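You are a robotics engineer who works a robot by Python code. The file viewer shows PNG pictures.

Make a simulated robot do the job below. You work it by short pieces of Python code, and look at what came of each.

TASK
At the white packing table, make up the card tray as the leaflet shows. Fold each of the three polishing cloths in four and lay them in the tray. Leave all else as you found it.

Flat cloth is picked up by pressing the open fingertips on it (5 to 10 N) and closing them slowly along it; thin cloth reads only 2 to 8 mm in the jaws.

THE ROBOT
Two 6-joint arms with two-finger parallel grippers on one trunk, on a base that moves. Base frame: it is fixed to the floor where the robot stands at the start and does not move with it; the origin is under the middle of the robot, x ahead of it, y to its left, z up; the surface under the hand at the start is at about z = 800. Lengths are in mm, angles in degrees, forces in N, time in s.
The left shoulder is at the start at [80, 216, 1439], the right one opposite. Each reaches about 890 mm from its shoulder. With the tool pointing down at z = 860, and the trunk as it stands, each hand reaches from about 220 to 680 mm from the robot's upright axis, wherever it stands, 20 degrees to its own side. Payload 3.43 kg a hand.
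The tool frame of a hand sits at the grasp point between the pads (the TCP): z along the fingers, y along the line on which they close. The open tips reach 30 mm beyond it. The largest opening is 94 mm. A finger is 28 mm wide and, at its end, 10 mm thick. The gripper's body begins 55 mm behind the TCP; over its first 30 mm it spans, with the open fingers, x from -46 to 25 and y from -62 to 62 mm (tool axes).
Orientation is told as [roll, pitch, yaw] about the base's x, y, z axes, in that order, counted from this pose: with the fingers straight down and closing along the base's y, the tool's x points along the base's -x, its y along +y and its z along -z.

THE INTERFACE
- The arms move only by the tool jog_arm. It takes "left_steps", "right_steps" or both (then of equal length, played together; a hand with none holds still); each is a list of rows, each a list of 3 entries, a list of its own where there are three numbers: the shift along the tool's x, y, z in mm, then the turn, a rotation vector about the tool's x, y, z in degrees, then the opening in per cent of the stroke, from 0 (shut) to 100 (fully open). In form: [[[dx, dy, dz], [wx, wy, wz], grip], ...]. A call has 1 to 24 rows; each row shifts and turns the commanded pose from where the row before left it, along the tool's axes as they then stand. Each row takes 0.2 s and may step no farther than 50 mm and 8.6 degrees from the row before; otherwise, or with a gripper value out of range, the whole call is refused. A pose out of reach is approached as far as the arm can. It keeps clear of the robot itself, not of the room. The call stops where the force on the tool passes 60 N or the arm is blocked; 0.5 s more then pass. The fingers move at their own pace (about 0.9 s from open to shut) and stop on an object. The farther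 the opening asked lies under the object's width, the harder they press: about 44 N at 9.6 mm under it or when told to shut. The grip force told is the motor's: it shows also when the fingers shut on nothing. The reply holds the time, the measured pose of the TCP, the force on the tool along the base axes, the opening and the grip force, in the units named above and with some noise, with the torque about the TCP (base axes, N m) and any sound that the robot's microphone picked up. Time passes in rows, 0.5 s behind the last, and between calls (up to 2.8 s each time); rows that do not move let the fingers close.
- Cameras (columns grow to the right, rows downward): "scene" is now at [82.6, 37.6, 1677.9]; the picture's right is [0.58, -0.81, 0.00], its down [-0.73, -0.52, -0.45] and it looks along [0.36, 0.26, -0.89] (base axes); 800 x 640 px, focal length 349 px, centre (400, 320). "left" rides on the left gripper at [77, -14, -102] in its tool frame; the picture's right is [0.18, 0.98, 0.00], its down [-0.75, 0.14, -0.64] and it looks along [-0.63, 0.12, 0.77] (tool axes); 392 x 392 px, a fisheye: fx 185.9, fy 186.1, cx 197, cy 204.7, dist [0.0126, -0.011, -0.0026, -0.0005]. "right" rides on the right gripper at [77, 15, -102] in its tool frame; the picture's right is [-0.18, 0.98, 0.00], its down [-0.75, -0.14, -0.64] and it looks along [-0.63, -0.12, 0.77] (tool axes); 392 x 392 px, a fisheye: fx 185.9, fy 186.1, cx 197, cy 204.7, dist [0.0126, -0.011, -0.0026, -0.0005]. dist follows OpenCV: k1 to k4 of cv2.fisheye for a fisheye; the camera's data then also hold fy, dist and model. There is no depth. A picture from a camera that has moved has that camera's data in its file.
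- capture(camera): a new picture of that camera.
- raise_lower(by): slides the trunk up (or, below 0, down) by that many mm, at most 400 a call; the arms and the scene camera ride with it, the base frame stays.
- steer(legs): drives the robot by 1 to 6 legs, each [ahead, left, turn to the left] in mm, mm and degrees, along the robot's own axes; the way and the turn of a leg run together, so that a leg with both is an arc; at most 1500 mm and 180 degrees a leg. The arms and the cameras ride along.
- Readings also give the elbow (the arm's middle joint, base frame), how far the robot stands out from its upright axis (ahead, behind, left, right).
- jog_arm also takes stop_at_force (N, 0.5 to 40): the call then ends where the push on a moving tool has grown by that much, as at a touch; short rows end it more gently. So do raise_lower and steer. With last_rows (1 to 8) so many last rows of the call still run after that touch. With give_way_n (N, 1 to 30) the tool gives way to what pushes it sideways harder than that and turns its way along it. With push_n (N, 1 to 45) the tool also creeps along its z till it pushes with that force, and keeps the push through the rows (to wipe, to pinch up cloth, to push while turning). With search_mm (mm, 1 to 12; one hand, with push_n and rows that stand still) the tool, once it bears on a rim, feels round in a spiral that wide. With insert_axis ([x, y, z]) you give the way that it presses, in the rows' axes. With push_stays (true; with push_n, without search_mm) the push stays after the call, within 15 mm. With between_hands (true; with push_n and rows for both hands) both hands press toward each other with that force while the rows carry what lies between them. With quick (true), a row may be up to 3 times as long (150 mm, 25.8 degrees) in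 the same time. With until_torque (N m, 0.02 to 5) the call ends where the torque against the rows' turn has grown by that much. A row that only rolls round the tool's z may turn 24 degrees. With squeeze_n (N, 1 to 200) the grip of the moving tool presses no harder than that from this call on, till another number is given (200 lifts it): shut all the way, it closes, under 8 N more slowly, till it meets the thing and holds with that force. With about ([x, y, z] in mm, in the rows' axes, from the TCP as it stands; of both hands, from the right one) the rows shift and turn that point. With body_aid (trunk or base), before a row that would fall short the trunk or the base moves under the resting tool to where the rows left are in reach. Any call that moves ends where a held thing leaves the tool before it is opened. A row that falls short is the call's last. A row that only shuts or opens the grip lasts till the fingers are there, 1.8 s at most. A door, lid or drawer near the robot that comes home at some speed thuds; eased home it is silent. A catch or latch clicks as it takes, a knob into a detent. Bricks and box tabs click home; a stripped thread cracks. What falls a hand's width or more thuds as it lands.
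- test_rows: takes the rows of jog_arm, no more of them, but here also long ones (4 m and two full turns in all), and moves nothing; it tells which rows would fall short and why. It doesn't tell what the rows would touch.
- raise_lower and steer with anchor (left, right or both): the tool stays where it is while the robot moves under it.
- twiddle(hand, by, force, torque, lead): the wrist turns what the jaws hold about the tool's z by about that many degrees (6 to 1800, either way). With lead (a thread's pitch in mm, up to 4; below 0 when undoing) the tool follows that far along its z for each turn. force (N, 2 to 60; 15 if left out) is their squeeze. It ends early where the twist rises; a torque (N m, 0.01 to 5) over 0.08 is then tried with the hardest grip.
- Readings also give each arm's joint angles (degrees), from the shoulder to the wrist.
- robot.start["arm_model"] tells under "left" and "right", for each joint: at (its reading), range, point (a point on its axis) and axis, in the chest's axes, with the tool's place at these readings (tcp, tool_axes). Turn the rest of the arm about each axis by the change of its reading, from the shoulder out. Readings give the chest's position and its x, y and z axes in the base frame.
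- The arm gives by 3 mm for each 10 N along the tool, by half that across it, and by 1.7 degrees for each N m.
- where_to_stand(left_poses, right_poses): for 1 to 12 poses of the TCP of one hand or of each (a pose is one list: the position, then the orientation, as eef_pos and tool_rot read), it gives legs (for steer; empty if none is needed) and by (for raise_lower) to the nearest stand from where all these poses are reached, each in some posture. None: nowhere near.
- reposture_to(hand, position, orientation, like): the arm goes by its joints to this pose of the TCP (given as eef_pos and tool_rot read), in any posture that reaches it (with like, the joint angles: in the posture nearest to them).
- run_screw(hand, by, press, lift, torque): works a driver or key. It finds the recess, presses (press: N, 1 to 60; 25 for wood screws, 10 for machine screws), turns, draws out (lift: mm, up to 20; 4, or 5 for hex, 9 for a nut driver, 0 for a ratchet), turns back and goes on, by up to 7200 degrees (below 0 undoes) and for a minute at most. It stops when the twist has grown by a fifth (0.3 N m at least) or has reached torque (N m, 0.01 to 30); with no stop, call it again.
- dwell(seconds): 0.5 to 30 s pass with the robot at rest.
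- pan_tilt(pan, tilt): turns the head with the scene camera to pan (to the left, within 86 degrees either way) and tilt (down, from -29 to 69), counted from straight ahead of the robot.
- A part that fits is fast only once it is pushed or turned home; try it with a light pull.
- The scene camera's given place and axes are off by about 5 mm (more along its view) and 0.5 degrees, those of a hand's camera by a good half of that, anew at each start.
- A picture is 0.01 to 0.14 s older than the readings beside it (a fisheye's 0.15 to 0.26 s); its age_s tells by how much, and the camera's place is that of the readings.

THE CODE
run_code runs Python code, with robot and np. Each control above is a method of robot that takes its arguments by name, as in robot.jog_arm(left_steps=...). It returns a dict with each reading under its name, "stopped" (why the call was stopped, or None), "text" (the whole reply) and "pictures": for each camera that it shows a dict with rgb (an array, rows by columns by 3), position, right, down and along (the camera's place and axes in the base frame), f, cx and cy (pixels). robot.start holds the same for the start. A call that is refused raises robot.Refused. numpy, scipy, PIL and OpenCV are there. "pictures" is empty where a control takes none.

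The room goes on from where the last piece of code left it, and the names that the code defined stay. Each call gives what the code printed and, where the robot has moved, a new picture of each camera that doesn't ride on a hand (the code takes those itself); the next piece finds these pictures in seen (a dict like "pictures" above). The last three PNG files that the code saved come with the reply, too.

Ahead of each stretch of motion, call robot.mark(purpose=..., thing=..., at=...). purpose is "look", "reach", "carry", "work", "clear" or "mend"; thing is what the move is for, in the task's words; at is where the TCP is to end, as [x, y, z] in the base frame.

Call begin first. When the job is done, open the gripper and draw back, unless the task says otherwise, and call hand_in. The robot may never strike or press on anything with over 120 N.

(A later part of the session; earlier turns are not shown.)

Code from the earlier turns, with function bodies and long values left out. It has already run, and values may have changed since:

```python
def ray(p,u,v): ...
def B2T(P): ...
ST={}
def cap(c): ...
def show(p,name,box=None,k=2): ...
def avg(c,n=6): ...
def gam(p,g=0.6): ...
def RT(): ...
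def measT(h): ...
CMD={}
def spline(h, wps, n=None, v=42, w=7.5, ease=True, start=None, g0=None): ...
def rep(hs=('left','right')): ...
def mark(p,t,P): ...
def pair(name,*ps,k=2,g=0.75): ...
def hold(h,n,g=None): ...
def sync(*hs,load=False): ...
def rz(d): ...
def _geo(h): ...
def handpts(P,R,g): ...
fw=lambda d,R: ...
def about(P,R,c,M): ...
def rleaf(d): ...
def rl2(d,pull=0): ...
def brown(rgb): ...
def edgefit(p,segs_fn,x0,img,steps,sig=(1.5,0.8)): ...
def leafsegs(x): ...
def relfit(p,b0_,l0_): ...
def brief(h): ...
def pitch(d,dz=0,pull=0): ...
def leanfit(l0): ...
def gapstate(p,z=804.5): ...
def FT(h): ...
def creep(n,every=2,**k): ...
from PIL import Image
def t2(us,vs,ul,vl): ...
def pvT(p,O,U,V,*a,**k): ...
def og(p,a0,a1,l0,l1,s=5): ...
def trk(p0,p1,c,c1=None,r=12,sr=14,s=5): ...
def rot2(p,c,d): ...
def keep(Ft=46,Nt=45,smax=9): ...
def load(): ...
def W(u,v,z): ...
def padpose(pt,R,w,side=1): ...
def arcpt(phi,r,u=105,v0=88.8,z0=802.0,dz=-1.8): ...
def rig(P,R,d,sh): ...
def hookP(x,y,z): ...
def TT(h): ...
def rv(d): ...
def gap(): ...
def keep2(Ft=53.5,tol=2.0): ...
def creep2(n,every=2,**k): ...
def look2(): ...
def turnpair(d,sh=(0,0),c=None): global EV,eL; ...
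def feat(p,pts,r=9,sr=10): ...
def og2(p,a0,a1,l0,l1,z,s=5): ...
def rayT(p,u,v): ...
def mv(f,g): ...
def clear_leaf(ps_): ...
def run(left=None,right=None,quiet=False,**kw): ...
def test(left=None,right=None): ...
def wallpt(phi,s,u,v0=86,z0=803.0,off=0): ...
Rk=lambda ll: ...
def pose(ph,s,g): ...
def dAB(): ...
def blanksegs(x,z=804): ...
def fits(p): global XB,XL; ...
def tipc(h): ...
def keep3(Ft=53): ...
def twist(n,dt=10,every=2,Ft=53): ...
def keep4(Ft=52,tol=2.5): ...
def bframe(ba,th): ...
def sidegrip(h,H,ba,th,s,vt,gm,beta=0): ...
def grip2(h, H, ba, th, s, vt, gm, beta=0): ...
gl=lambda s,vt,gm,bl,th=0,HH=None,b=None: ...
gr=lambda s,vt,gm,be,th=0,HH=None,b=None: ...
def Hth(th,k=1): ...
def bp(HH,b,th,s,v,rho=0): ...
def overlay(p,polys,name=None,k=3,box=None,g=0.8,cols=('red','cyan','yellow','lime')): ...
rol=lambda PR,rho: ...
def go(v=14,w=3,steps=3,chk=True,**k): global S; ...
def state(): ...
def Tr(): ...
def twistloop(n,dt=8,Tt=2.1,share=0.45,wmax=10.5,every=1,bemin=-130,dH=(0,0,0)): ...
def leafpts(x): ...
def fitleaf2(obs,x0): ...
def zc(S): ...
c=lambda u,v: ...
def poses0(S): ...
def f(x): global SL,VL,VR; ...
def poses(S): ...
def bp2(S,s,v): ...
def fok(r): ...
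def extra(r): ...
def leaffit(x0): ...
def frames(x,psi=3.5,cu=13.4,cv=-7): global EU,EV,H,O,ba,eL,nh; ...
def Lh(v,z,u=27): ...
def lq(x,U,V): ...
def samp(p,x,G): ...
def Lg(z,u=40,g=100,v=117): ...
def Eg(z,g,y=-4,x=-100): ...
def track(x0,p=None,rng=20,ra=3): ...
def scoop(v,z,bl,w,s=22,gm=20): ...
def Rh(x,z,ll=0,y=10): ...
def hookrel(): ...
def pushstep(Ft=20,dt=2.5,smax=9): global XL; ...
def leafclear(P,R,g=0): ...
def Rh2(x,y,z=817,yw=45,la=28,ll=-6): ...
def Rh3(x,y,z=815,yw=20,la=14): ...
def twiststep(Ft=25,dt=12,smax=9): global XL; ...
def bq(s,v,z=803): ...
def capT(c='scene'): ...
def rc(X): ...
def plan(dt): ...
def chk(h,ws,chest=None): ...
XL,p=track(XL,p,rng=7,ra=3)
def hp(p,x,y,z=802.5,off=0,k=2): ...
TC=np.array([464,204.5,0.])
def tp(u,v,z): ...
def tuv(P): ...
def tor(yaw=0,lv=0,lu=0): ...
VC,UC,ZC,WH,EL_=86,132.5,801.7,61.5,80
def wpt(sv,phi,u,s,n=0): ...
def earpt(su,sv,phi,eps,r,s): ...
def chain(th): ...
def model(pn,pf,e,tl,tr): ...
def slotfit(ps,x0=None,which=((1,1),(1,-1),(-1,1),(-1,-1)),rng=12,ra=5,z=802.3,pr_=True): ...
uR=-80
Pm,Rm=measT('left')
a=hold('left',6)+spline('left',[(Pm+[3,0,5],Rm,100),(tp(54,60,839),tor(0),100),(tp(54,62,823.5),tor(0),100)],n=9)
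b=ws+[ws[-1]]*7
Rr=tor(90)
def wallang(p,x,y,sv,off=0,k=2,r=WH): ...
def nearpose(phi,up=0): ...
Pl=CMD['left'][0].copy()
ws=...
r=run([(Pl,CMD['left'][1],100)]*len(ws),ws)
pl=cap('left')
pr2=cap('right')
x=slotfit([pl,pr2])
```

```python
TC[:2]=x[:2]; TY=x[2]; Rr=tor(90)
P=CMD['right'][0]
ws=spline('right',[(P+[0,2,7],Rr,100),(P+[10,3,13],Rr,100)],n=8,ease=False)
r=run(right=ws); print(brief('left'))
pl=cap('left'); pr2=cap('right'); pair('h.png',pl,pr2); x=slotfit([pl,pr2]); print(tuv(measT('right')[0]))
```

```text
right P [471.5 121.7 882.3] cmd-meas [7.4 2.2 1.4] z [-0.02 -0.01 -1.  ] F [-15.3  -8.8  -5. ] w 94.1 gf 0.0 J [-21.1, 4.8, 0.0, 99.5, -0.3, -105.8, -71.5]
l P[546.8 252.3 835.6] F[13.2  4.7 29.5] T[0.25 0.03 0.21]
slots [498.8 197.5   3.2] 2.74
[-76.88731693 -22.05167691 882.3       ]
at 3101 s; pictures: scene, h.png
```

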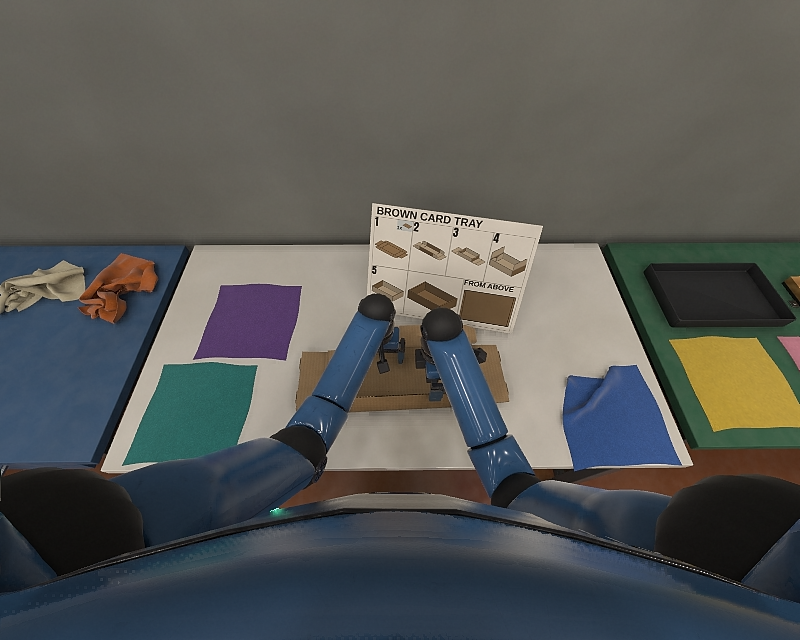

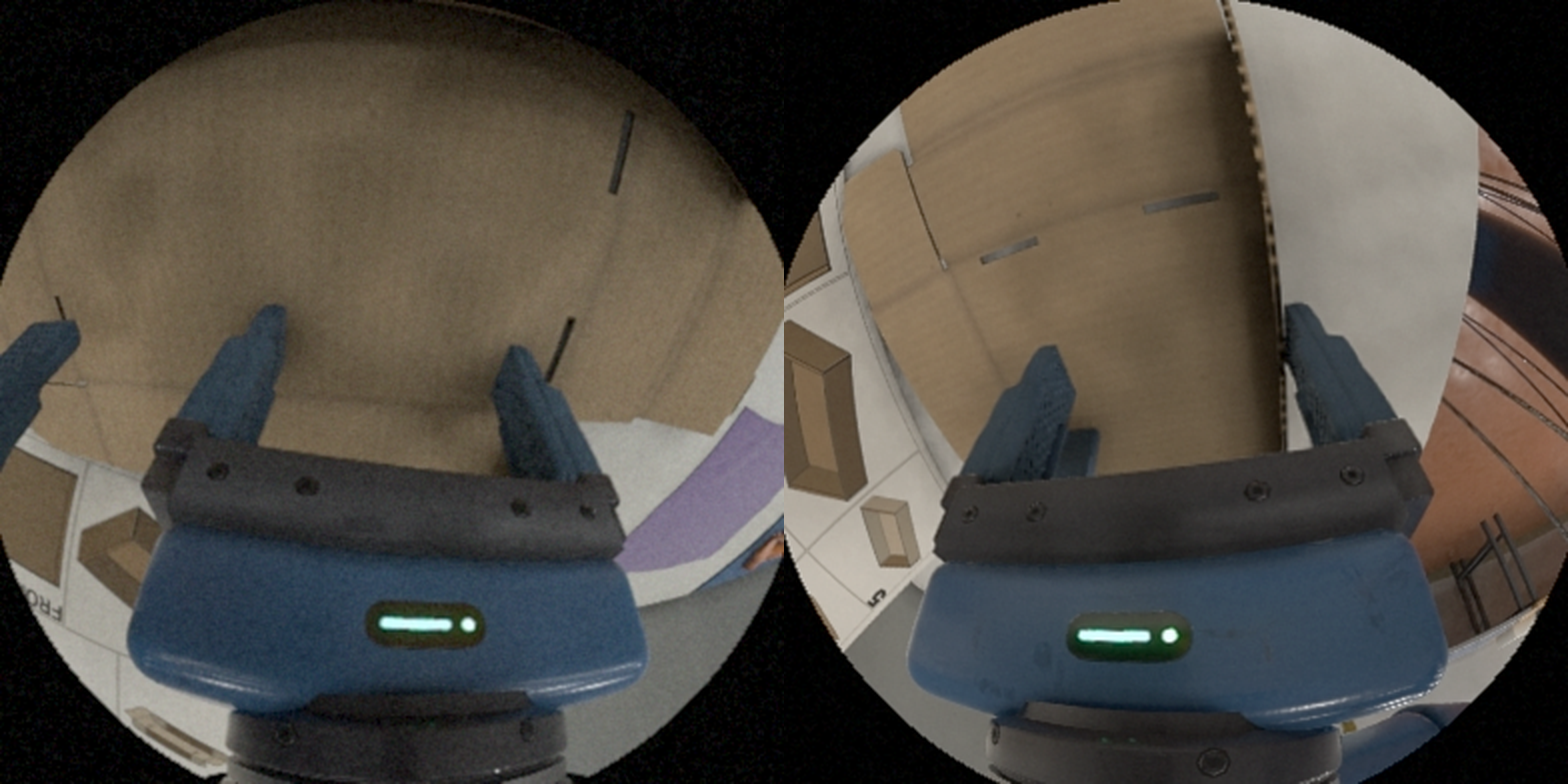

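```python
TC[:2]=x[:2]+[-2,0]; TY=x[2]-0.3; Rr=tor(90); uR=-75
Pq=tp(uR,-VC,871)
ws=spline('right',[(tp(uR,-VC+44,872),Rr,100)],n=4,ease=False)
ws+=[(tp(uR,-VC+44*(1-k/6),871),Rr,max(0,100-100*(k+0.5)/6)) for k in range(1,7)]+[(Pq,Rr,0)]*3
Pm,Rm=measT('left')
a=hold('left',9)+spline('left',[(Pm+[-3,0,2],Rm,100)],n=4,ease=False)
mark('mend','near long wall of the card tray',Pq)
r=run(a,ws); assert not r['stopped'] and ST['right_grip_width']>1
TC[:2]=[445,200]; TY=0
def earpush(su,sv,eps,r=55,z=875,hx=14,hy=10):
    e=np.radians(eps); d=hx*abs(np.cos(e))+hy*abs(np.sin(e))+1.4
    return su*(UC-3+r*np.cos(e)),r*np.sin(e),d,e
def earin(eps,r=55,z=875):   # finger on the inner side of the near left ear
    u,n,d,e=earpush(1,-1,eps,r); return tp(u-d*np.sin(e),-VC+n+d*np.cos(e),z)
wl=[(Pm+[-8,0,45],Rm,100),(Pm+[-40,20,85],tor(0),0),(earin(48,z=912),tor(0),0)]
b=hold('right',2)+spline('right',[(tp(uR,-VC,871),tor(90),0)],n=9)
a=spline('left',wl,n=11); assert test(a,b)
mark('mend','half-bent ear of the card tray',earin(48,z=912))
r=run(a,b)
pl=cap('left'); pr2=cap('right'); pair('h.png',pl,pr2); x=slotfit([pl,pr2]); XL,p=track(XL,rng=7,ra=3)
```

```text
left P [542.2 254.6 837.9] cmd-meas [ 1.6 -2.4 -0.3] z [ 0.02  0.01 -1.  ] F [1.5 2.  0.7] w 93.4 gf 0.0 J [-21.5, 15.2, 0.0, 78.2, -0.8, -92.5, 20.0]
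right P [415.5 120.  873. ] cmd-meas [-0.8 -1.9 -2. ] z [ 0.01 -0.   -1.  ] F [ 0.2 -2.   1.1] w 1.8 gf 43.9 J [-24.4, -4.9, 0.0, 108.8, -0.4, -103.7, -69.0]
left P [410.9 355.3 912.3] cmd-meas [ 1.2 -2.5 -0.3] z [ 0. -0. -1.] F [ 1.5  1.7 -0.3] w 0.0 gf 34.0 J [-12.3, -7.9, 0.0, 119.0, 0.0, -110.9, 12.5]
right P [360.  126.5 872.9] cmd-meas [-1.  -1.5 -1.9] z [ 0.01 -0.01 -1.  ] F [ 1.1 -1.5  1.9] w 1.8 gf 44.4 J [-30.3, -12.2, 0.0, 115.8, -0.4, -103.5, -59.9]
slots [4.480e+02 1.992e+02 1.000e-01] 2.89
leaf [704.7 304.6 -10.8] err 0.1
at 3107 s; pictures: scene, h.png
```

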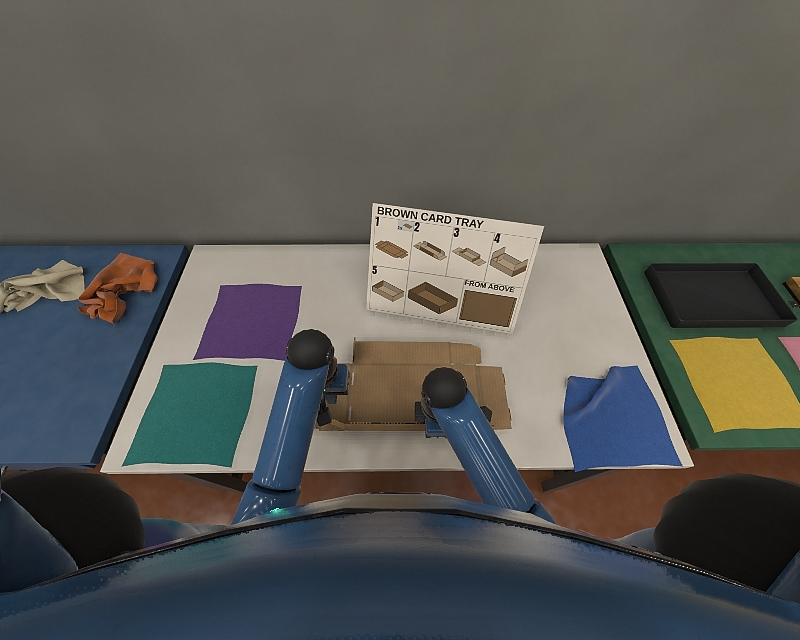

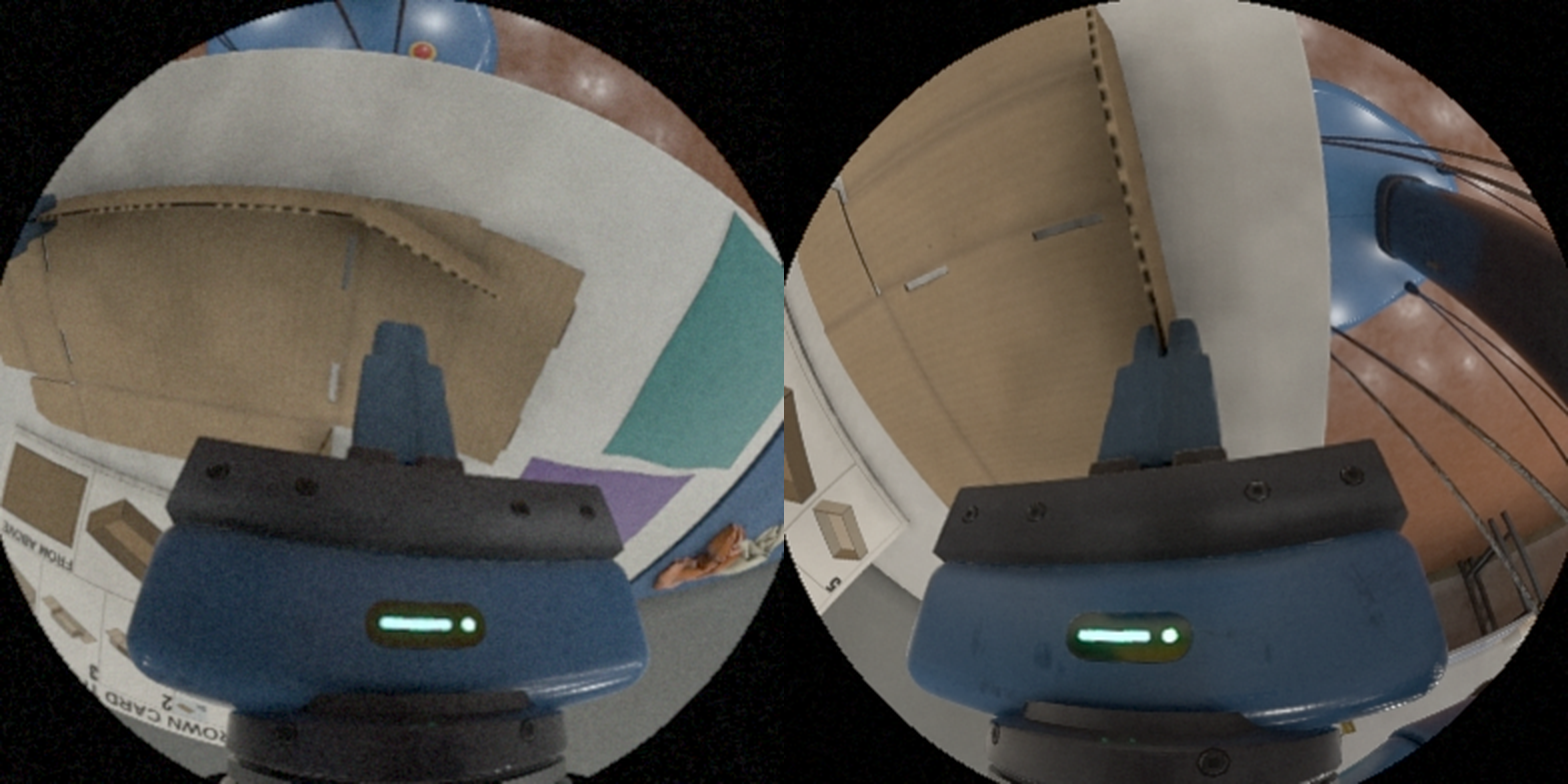

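```python
TC[:2]=[447,199.5]; TY=0.1; R=tor(0)
ws=spline('left',[(earin(44,z=890),R,0),(earin(36,z=876),R,0)],n=3,ease=False)+[(earin(e),R,0) for e in (26,15,3,-9,-21,-33,-44,-54,-62,-66,-66)]
mark('mend','half-bent ear of the card tray',earin(-66))
r=run(ws); print(brief('right')); p1=cap('left')
ws=[(earin(e,z=z),R,0) for e,z in ((-58,875),(-44,875),(-28,875),(-12,877),(4,884),(18,900),(30,912))]
r=run(ws)
pl=cap('left'); pr2=cap('right'); pair('h.png',p1,pl); x=slotfit([pl,pr2])
```

```text
left P [316.1 368.  874.8] cmd-meas [ 1.  -2.   0.2] z [ 0.  0. -1.] F [1.3 3.4 1.6] w 0.0 gf 33.9 J [-14.7, -24.5, 0.0, 125.4, -0.1, -100.7, 14.9]
r P[359.4 126.7 872.9] F[-0.2 -2.8  3.9] T[ 0.08 -0.04  0.18]
left P [403.7 368.9 911.8] cmd-meas [ 0.5 -1.6  0.2] z [ 0.  0. -1.] F [1.4 1.1 0.4] w 0.0 gf 33.9 J [-10.0, -9.4, 0.0, 120.4, -0.1, -110.8, 10.2]
slots [446.9 199.4   0. ] 3.32
at 3112 s; pictures: scene, h.png
```

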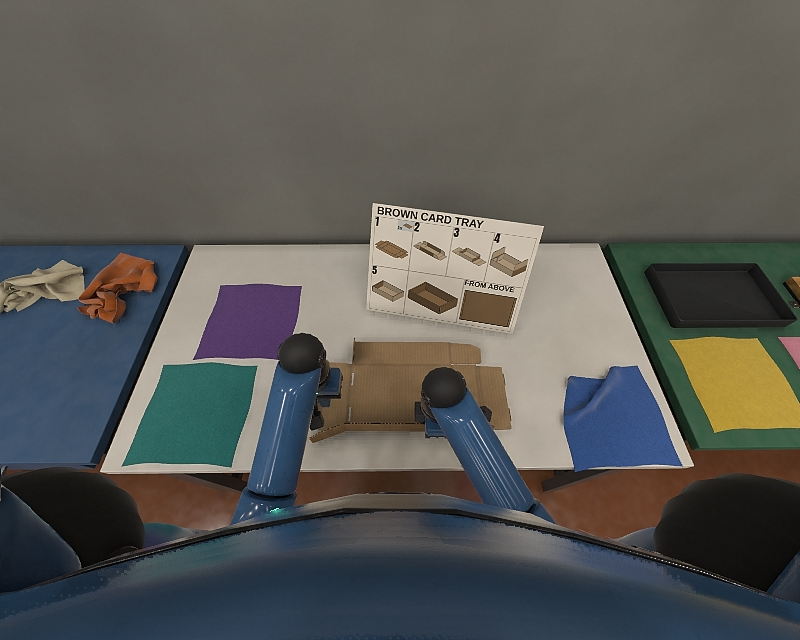

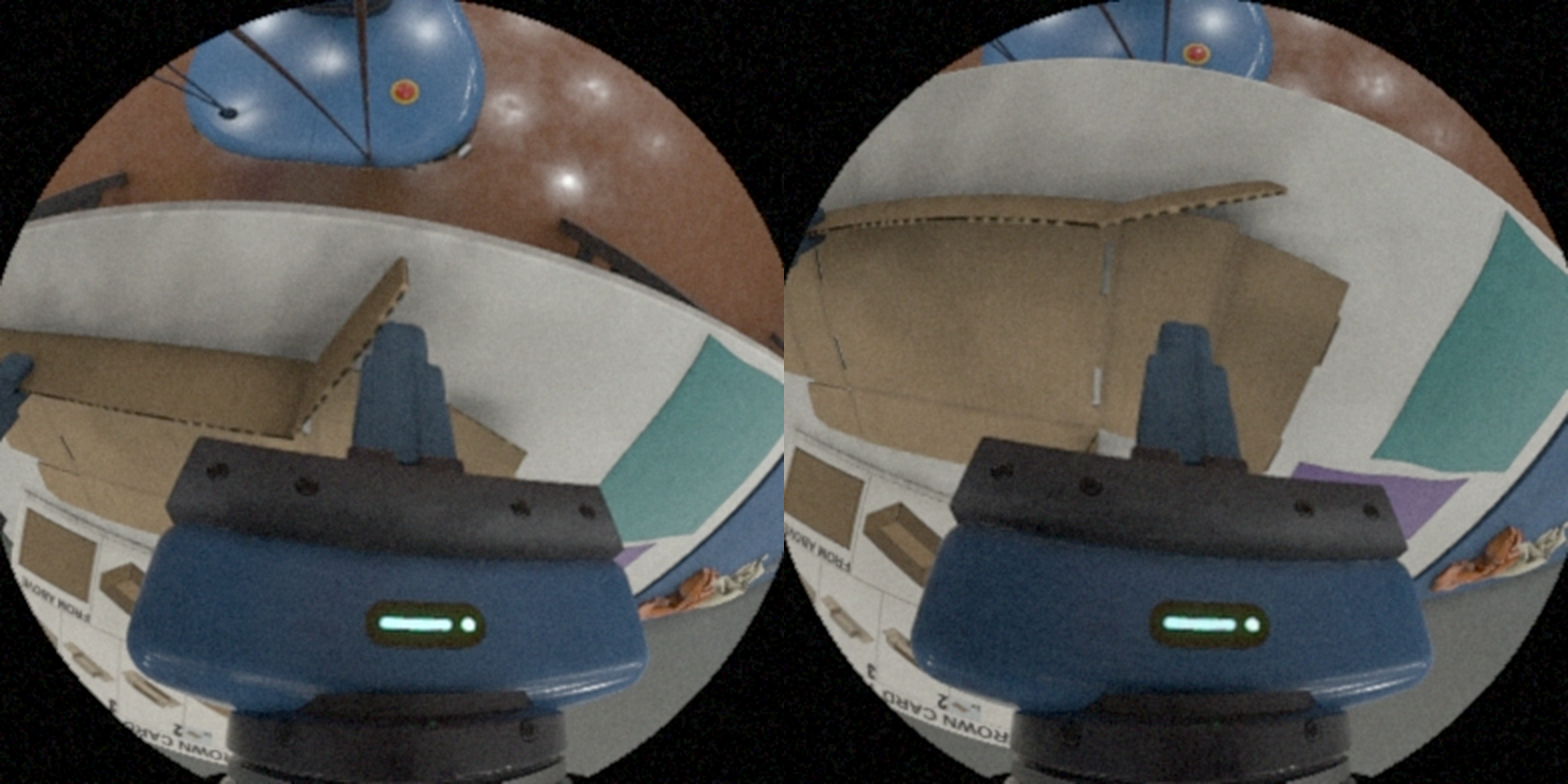

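```python
def epsm(p,root,tip,off=0,z=860):
    A=tuv(hp(p,*root,z=z,off=off)); B=tuv(hp(p,*tip,z=z-1,off=off)); d=B-A; return A.round(1),B.round(1),round(float(np.degrees(np.arctan2(d[1],d[0]))),1)
print(epsm(p1,(300,432),(392,305)),epsm(pl,(1103,223),(1255,193),784))
TC[:2]=[446.5,199.5]; TY=0; Rr=tor(90); uR=-72; Rl=tor(0)
a=spline('left',[(tp(75,10,895),Rl,100),(tp(54,22,850),Rl,100),(tp(54,22,836),Rl,100)],n=9)
a+=spline('left',[(tp(54,22,820),Rl,100)],n=3,start=a[-1][:2],g0=100,ease=False)
assert test(a); mark('reach','card tray blank',tp(54,22,833))
r=run(a); assert not r['stopped']
WO=50
def nearpose(phi,r=53): return padpose(wpt(-1,phi,uR,r,-1.4),Rr,WO,1),Rr,WO/0.94
P0=CMD['right'][0]; g=WO/0.94
ws=[(P0,Rr,g)]*2+[(P0+[6,0,2],Rr,g),(P0+[14,0,7],Rr,g),nearpose(90)]+[nearpose(f) for f in (96,103,110,117,124,131,138,144,149)]
mark('work','raise the near long wall of the card tray',ws[-1][0])
r=run(right=ws); print(brief('left'))
pl=cap('left'); pr2=cap('right'); pair('h.png',pl,pr2); x=slotfit([pl,pr2],which=((1,1),(-1,1)))
P,R=measT('right'); t=tuv(P+R@[0,WO/2,30]); print(t,np.degrees(np.arctan2(t[2]-ZC,-t[1]-VC)))
```

```text
(array([134. , -90.5, 860. ]), array([ 163.6, -156. ,  859. ]), -65.6) (array([131.1, -85. , 860. ]), array([ 189.2, -108.7,  859. ]), -22.2)
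left P [467.7 255.4 832.8] cmd-meas [  0.8  -1.9 -12.8] z [ 0.  0. -1.] F [-4.   6.8 34.9] w 93.8 gf 0.1 J [-25.1, 4.6, 0.0, 90.7, 0.0, -95.3, 25.3]
right P [427.6 128.5 865.6] cmd-meas [ 2.6 -1.  -5.4] z [-0.01 -0.   -1.  ] F [-3.9 -2.1  8.3] w 50.4 gf 1.8 J [-24.3, -1.9, 0.0, 104.1, 0.2, -102.9, -65.9]
l P[467.8 255.3 832.8] F[-2.1  6.9 31.9] T[-0.15  0.07  0.09]
slots [451.9 199.4  -1.3] 0.95
[-71.13617311 -44.06526184 835.77530801] 140.90339795036496
at 3120 s; pictures: scene, h.png
```

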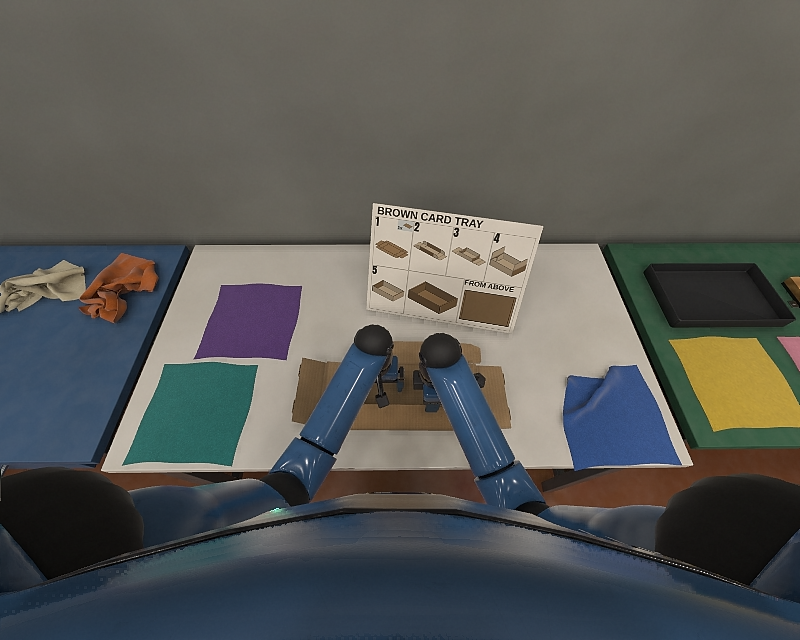

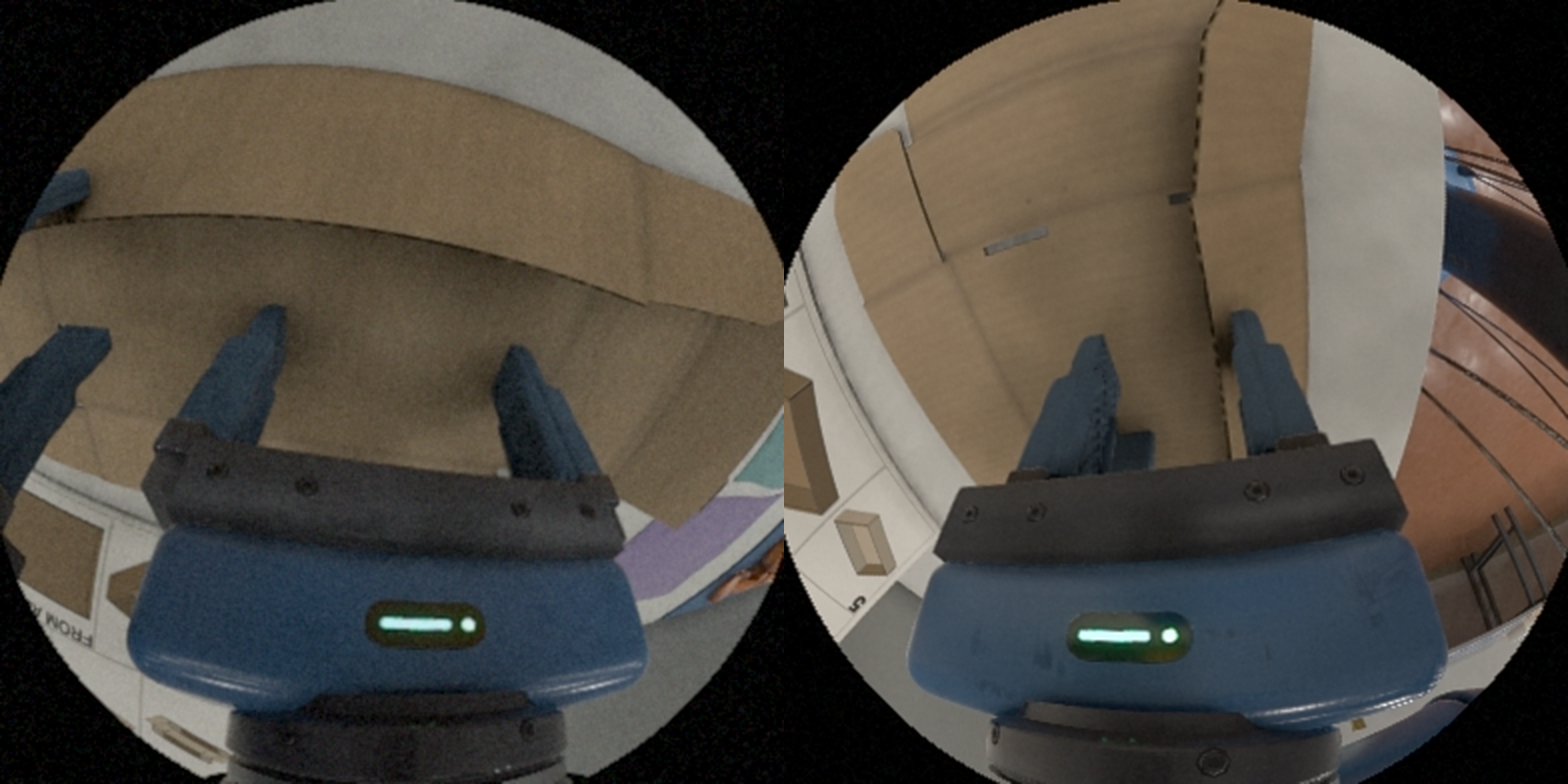

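```python
print(wallang(pr2,1199,250,-1,784),wallang(pl,330,215,-1))
r=run(right=[nearpose(f,52) for f in (153,157,157)])
pr1=cap('right'); P,R=measT('right'); t=tuv(P+R@[0,WO/2,30]); print(t,np.degrees(np.arctan2(t[2]-ZC,-t[1]-VC))+1.5)
ws=[nearpose(f) for f in (150,140,129,118,107,97,88,81)]
r=run(right=ws)
pl=cap('left'); pr2=cap('right'); pair('h.png',pl,pr2); x=slotfit([pl,pr2])
```

```text
[148.9, -147.8] [143.9, -167.2]
right P [430.6 128.5 861.6] cmd-meas [ 2.2 -1.  -8.3] z [-0.01 -0.   -1.  ] F [-3.9 -2.9 14.1] w 50.4 gf 1.6 J [-24.0, -1.4, 0.0, 102.8, 0.3, -102.2, -66.2]
[-71.10636137 -41.16936453 831.86348481] 147.56607300118503
right P [374.9 129.5 885.3] cmd-meas [ 0.9 -2.  -1.5] z [ 0.  0. -1.] F [ 0.3 -1.7 -1.2] w 50.0 gf 0.6 J [-28.8, -9.2, 0.0, 115.2, 0.0, -105.9, -61.3]
slots [4.487e+02 1.982e+02 1.000e-01] 2.43
at 3125 s; pictures: scene, h.png
```

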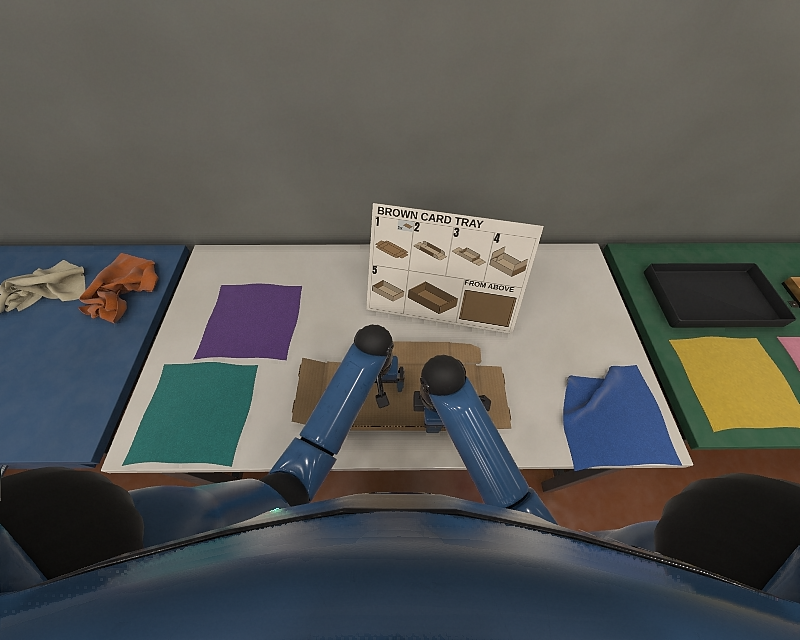

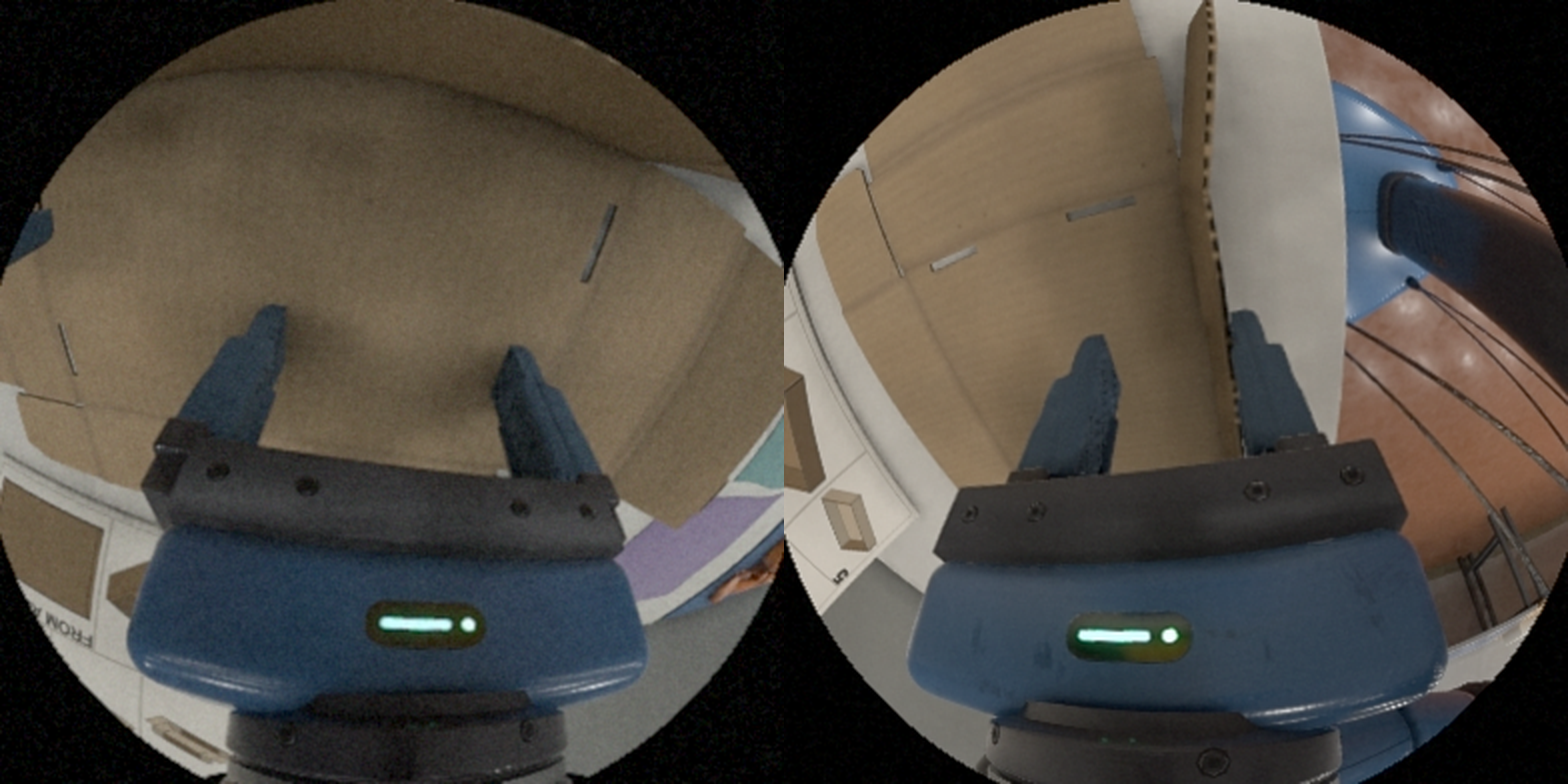

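```python
TC[:2]=[448,198.5]; TY=0.1
print(wallang(pr2,1218,270,-1,784))
pr2=avg('right',4)
I=Image.new('RGB',(1400,900)); 
for i,q in enumerate((pr1,pr2)): I.paste(Image.fromarray(gam(q,0.7)['rgb']).crop((150,0,325,225)).resize((700,900),Image.LANCZOS),(700*i,0))
I.save('a.png')
```

```text
[83.2, -78.4]
at 3125 s; pictures: a.png
```

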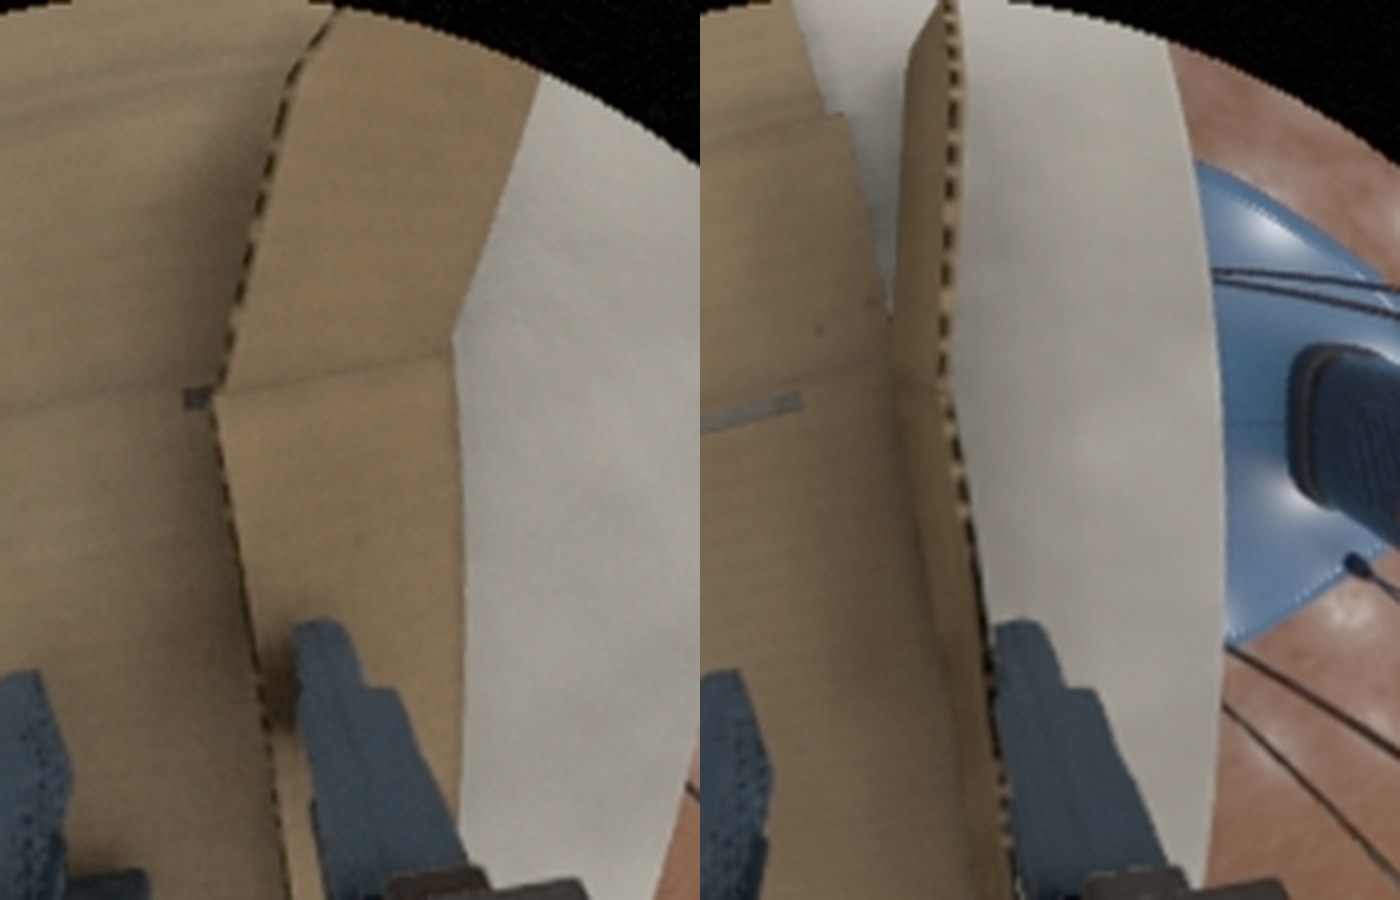

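```python
uR=-68; Rr=tor(90,-4)
def farpose(phi,h=9,dv=0,R=None):
    R=Rr if R is None else R
    pt=wpt(1,phi,uR,WH,-1.4*np.sin(np.radians(phi)))+rz(TY)[:,0]*dv+h*R[:,2]
    return padpose(pt,R,94,-1),R,100
P0=CMD['right'][0]; Pf=farpose(8,dv=7)[0]; print(Pf, Pf+Rr@[0,-47,30])
ws=spline('right',[(P0+[0,0,22],CMD['right'][1],WO/0.94),(Pf+[-70,0,68],Rr,100),(Pf+[0,0,25],Rr,100),(Pf,Rr,100)],v=36)
assert test(right=ws)
mark('reach','far long wall of the card tray',Pf)
r=run(right=ws); assert not r['stopped']
pl=cap('left'); pr2=cap('right'); x=slotfit([pl,pr2])
E={(1,1):92,(1,-1):-20,(-1,1):0,(-1,-1):-15}
M=model(82,8,E,(0,20,20),(0,0,0))
overlay(pl,M,'a.png',k=2.2,cols=('red','cyan')); overlay(pr2,M,'b.png',k=2.2,cols=('red','cyan'))
```

```text
[556.62649569 130.68948562 834.29359888] [601.41924362 130.7676638  801.08812311]
right P [556.4 131.6 835.3] cmd-meas [ 0.2 -1.  -1. ] z [-0.07  0.   -1.  ] F [ 0.  -0.6 -1.5] w 93.4 gf 0.1 J [-17.6, 20.0, 0.0, 70.3, 1.4, -94.4, -72.5]
slots [452.8 197.3   0.5] 2.18
at 3126 s; pictures: scene, a.png, b.png
```

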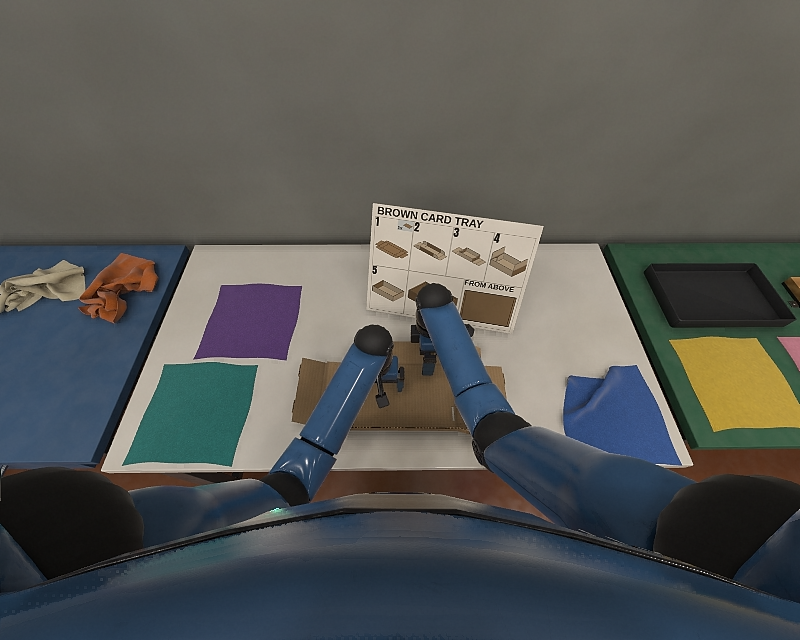

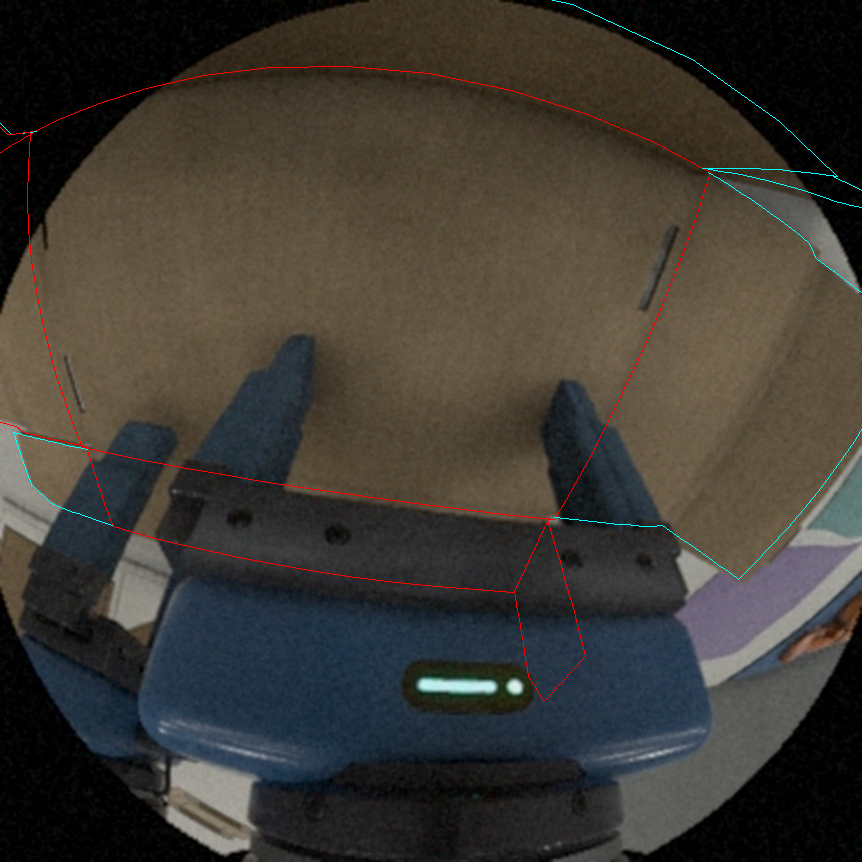

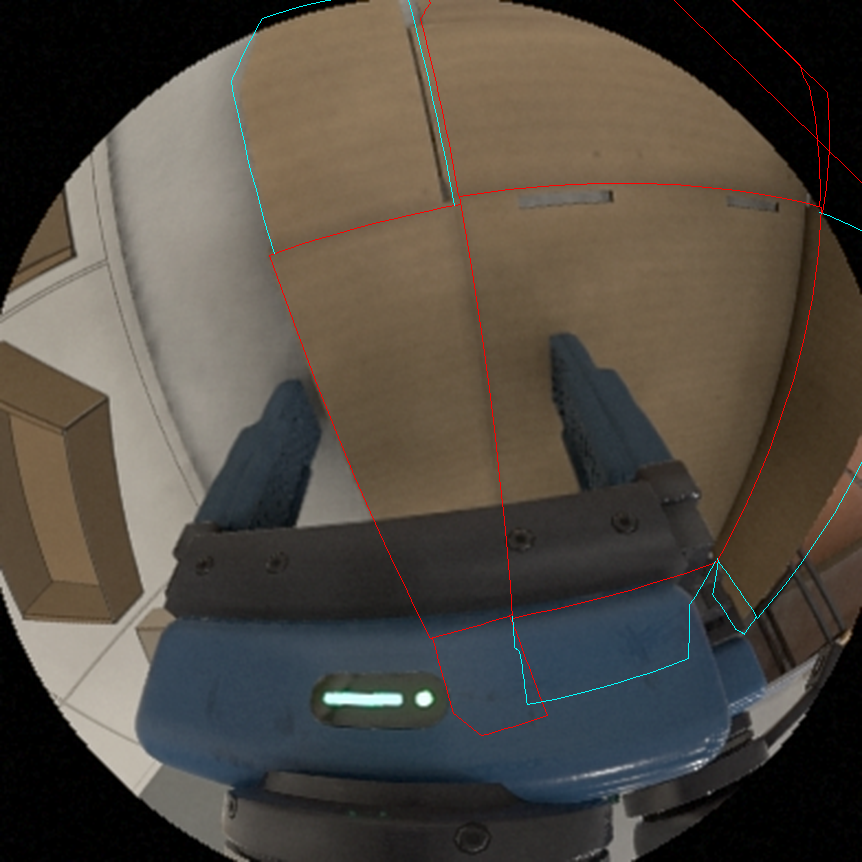

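```python
ws=[farpose(8,dv=2),farpose(9,dv=-1.5)]+[farpose(f,h,dv=-1.5) for f,h in ((13,10),(19,11),(26,12),(34,13),(42,14),(50,15),(58,16),(66,17),(74,18),(81,19),(87,20))]
mark('work','raise the far long wall of the card tray',tp(uR,VC,868))
r=run(right=ws); assert not r['stopped']; print(brief('left'))
pl=cap('left'); pr2=cap('right'); x=slotfit([pl,pr2]); pair('h.png',pl,pr2)
```

```text
>> stopped in row 13 (left hand): the force on the tool passed its limit at 98 N (the readings are from after the stop); the commanded pose is now the measured one ['stopped in row 13 (left hand): the force on the tool passed its limit at 98 N (the readings are from after the stop); the commanded pose is now the measured one']
right P [505.6 128.7 875.4] cmd-meas [0. 0. 0.] z [-0.06 -0.01 -1.  ] F [-0.  -1.1 -0.3] w 93.4 gf 0.0 J [-19.9, 10.7, 0.0, 91.1, 0.5, -105.1, -68.6]
Traceback (most recent call last):
  File "code206", line 4, in <module>
    r=run(right=ws); assert not r['stopped']; print(brief('left'))
                            ^^^^^^^^^^^^^^^^
AssertionError
at 3130 s; hardest force stop 98 N; pictures: scene
```

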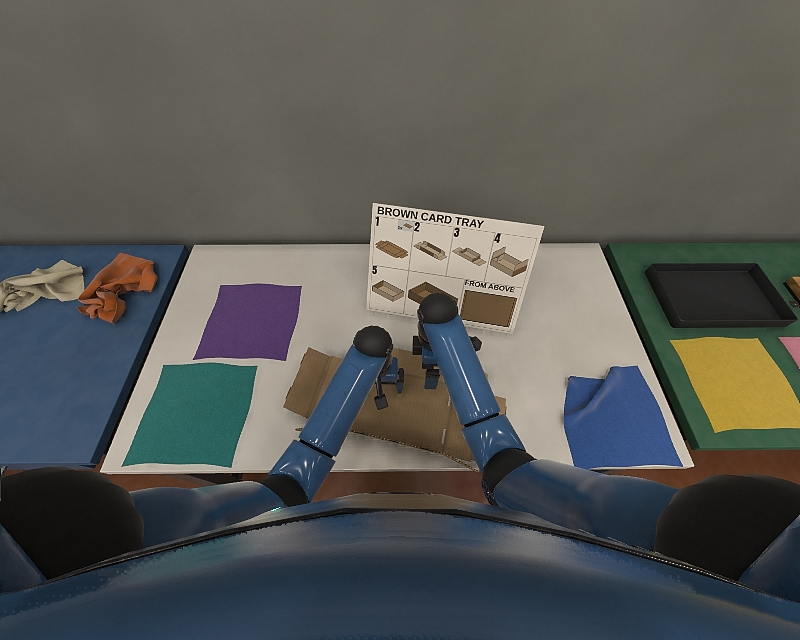

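```python
sync('left'); rep(); print(brief('left'),brief('right')); print(r['text'][:1500])
pl=avg('left',3); pr2=avg('right',3); pair('h.png',pl,pr2); p=avg('scene',3); show(gam(p,0.8),'s.png',box=(270,280,540,500),k=4)
x=slotfit([pl,pr2],x0=[435,200,-12],rng=18,ra=6)
```

```text
left P [466.8 256.3 833.1] cmd-meas [0. 0. 0.] z [ 0.  0. -1.] F [1.3 0.8 1.9] w 93.8 gf 0.1 J [-25.2, 4.0, 0.0, 92.0, 0.0, -96.0, 24.5]
right P [505.6 128.7 875.4] cmd-meas [0. 0. 0.] z [-0.06 -0.01 -1.  ] F [-0.  -1.1 -0.3] w 93.4 gf 0.0 J [-19.9, 10.7, 0.0, 91.1, 0.5, -105.1, -68.6]
l P[466.8 256.3 833.1] F[1.3 0.8 1.9] T[-0.13  0.13 -0.03] r P[505.6 128.7 875.4] F[-0.  -1.1 -0.3] T[ 0.13 -0.03 -0.07]
time_s: 3129.5
left_eef_pos: [224.5, 482.9, 833.1]
left_tool_rot: [0.0, 0.0, 35.5]
left_ft_force: [0.6, 1.4, 1.9]
left_wrist_torque: [-0.18, 0.03, -0.03]
left_grip_width: 93.8
left_finger_force: 0.1
left_joint angles: [-25.2, 4.0, 0.0, 92.0, 0.0, -96.0, 24.5]
left_elbow: [-90.0, 421.0, 1042.0]
right_eef_pos: [331.3, 403.1, 875.4]
right_tool_rot: [3.3, 0.8, 124.8]
right_ft_force: [0.6, -0.9, -0.3]
right_wrist_torque: [0.12, 0.05, -0.07]
right_grip_width: 93.4
right_finger_force: 0.0
right_joint angles: [-19.9, 10.7, 0.0, 91.1, 0.5, -105.1, -68.6]
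right_elbow: [161.0, 147.0, 1052.0]
right joints allow a turn about the tool's z of: [120.0, -100.0]
trunk travel left (down, up): [-733.0, 107.0]
robot x, y, heading: [-88.5, 187.2, 36.2]
stands out: [530.0, 350.0, 340.0, 380.0]
chest position: [-87.7, 189.5, 1401.1]
chest axes: [[0.8076, 0.5897, -0.0011], [-0.5897, 0.8076, -0.0003], [0.0007, 0.0009, 1.0]]
head pan, tilt: [0.1, 58.0]
stops so far: 3, the hardest at 98 N
stopped in row 13 (left hand): the force on the tool passed its limit at 98 N (the readings are from after the stop); the commanded pose is now the measured one
slots [425.6 211.2 -12.2] 2.46
at 3130 s; pictures: h.png, s.png
```

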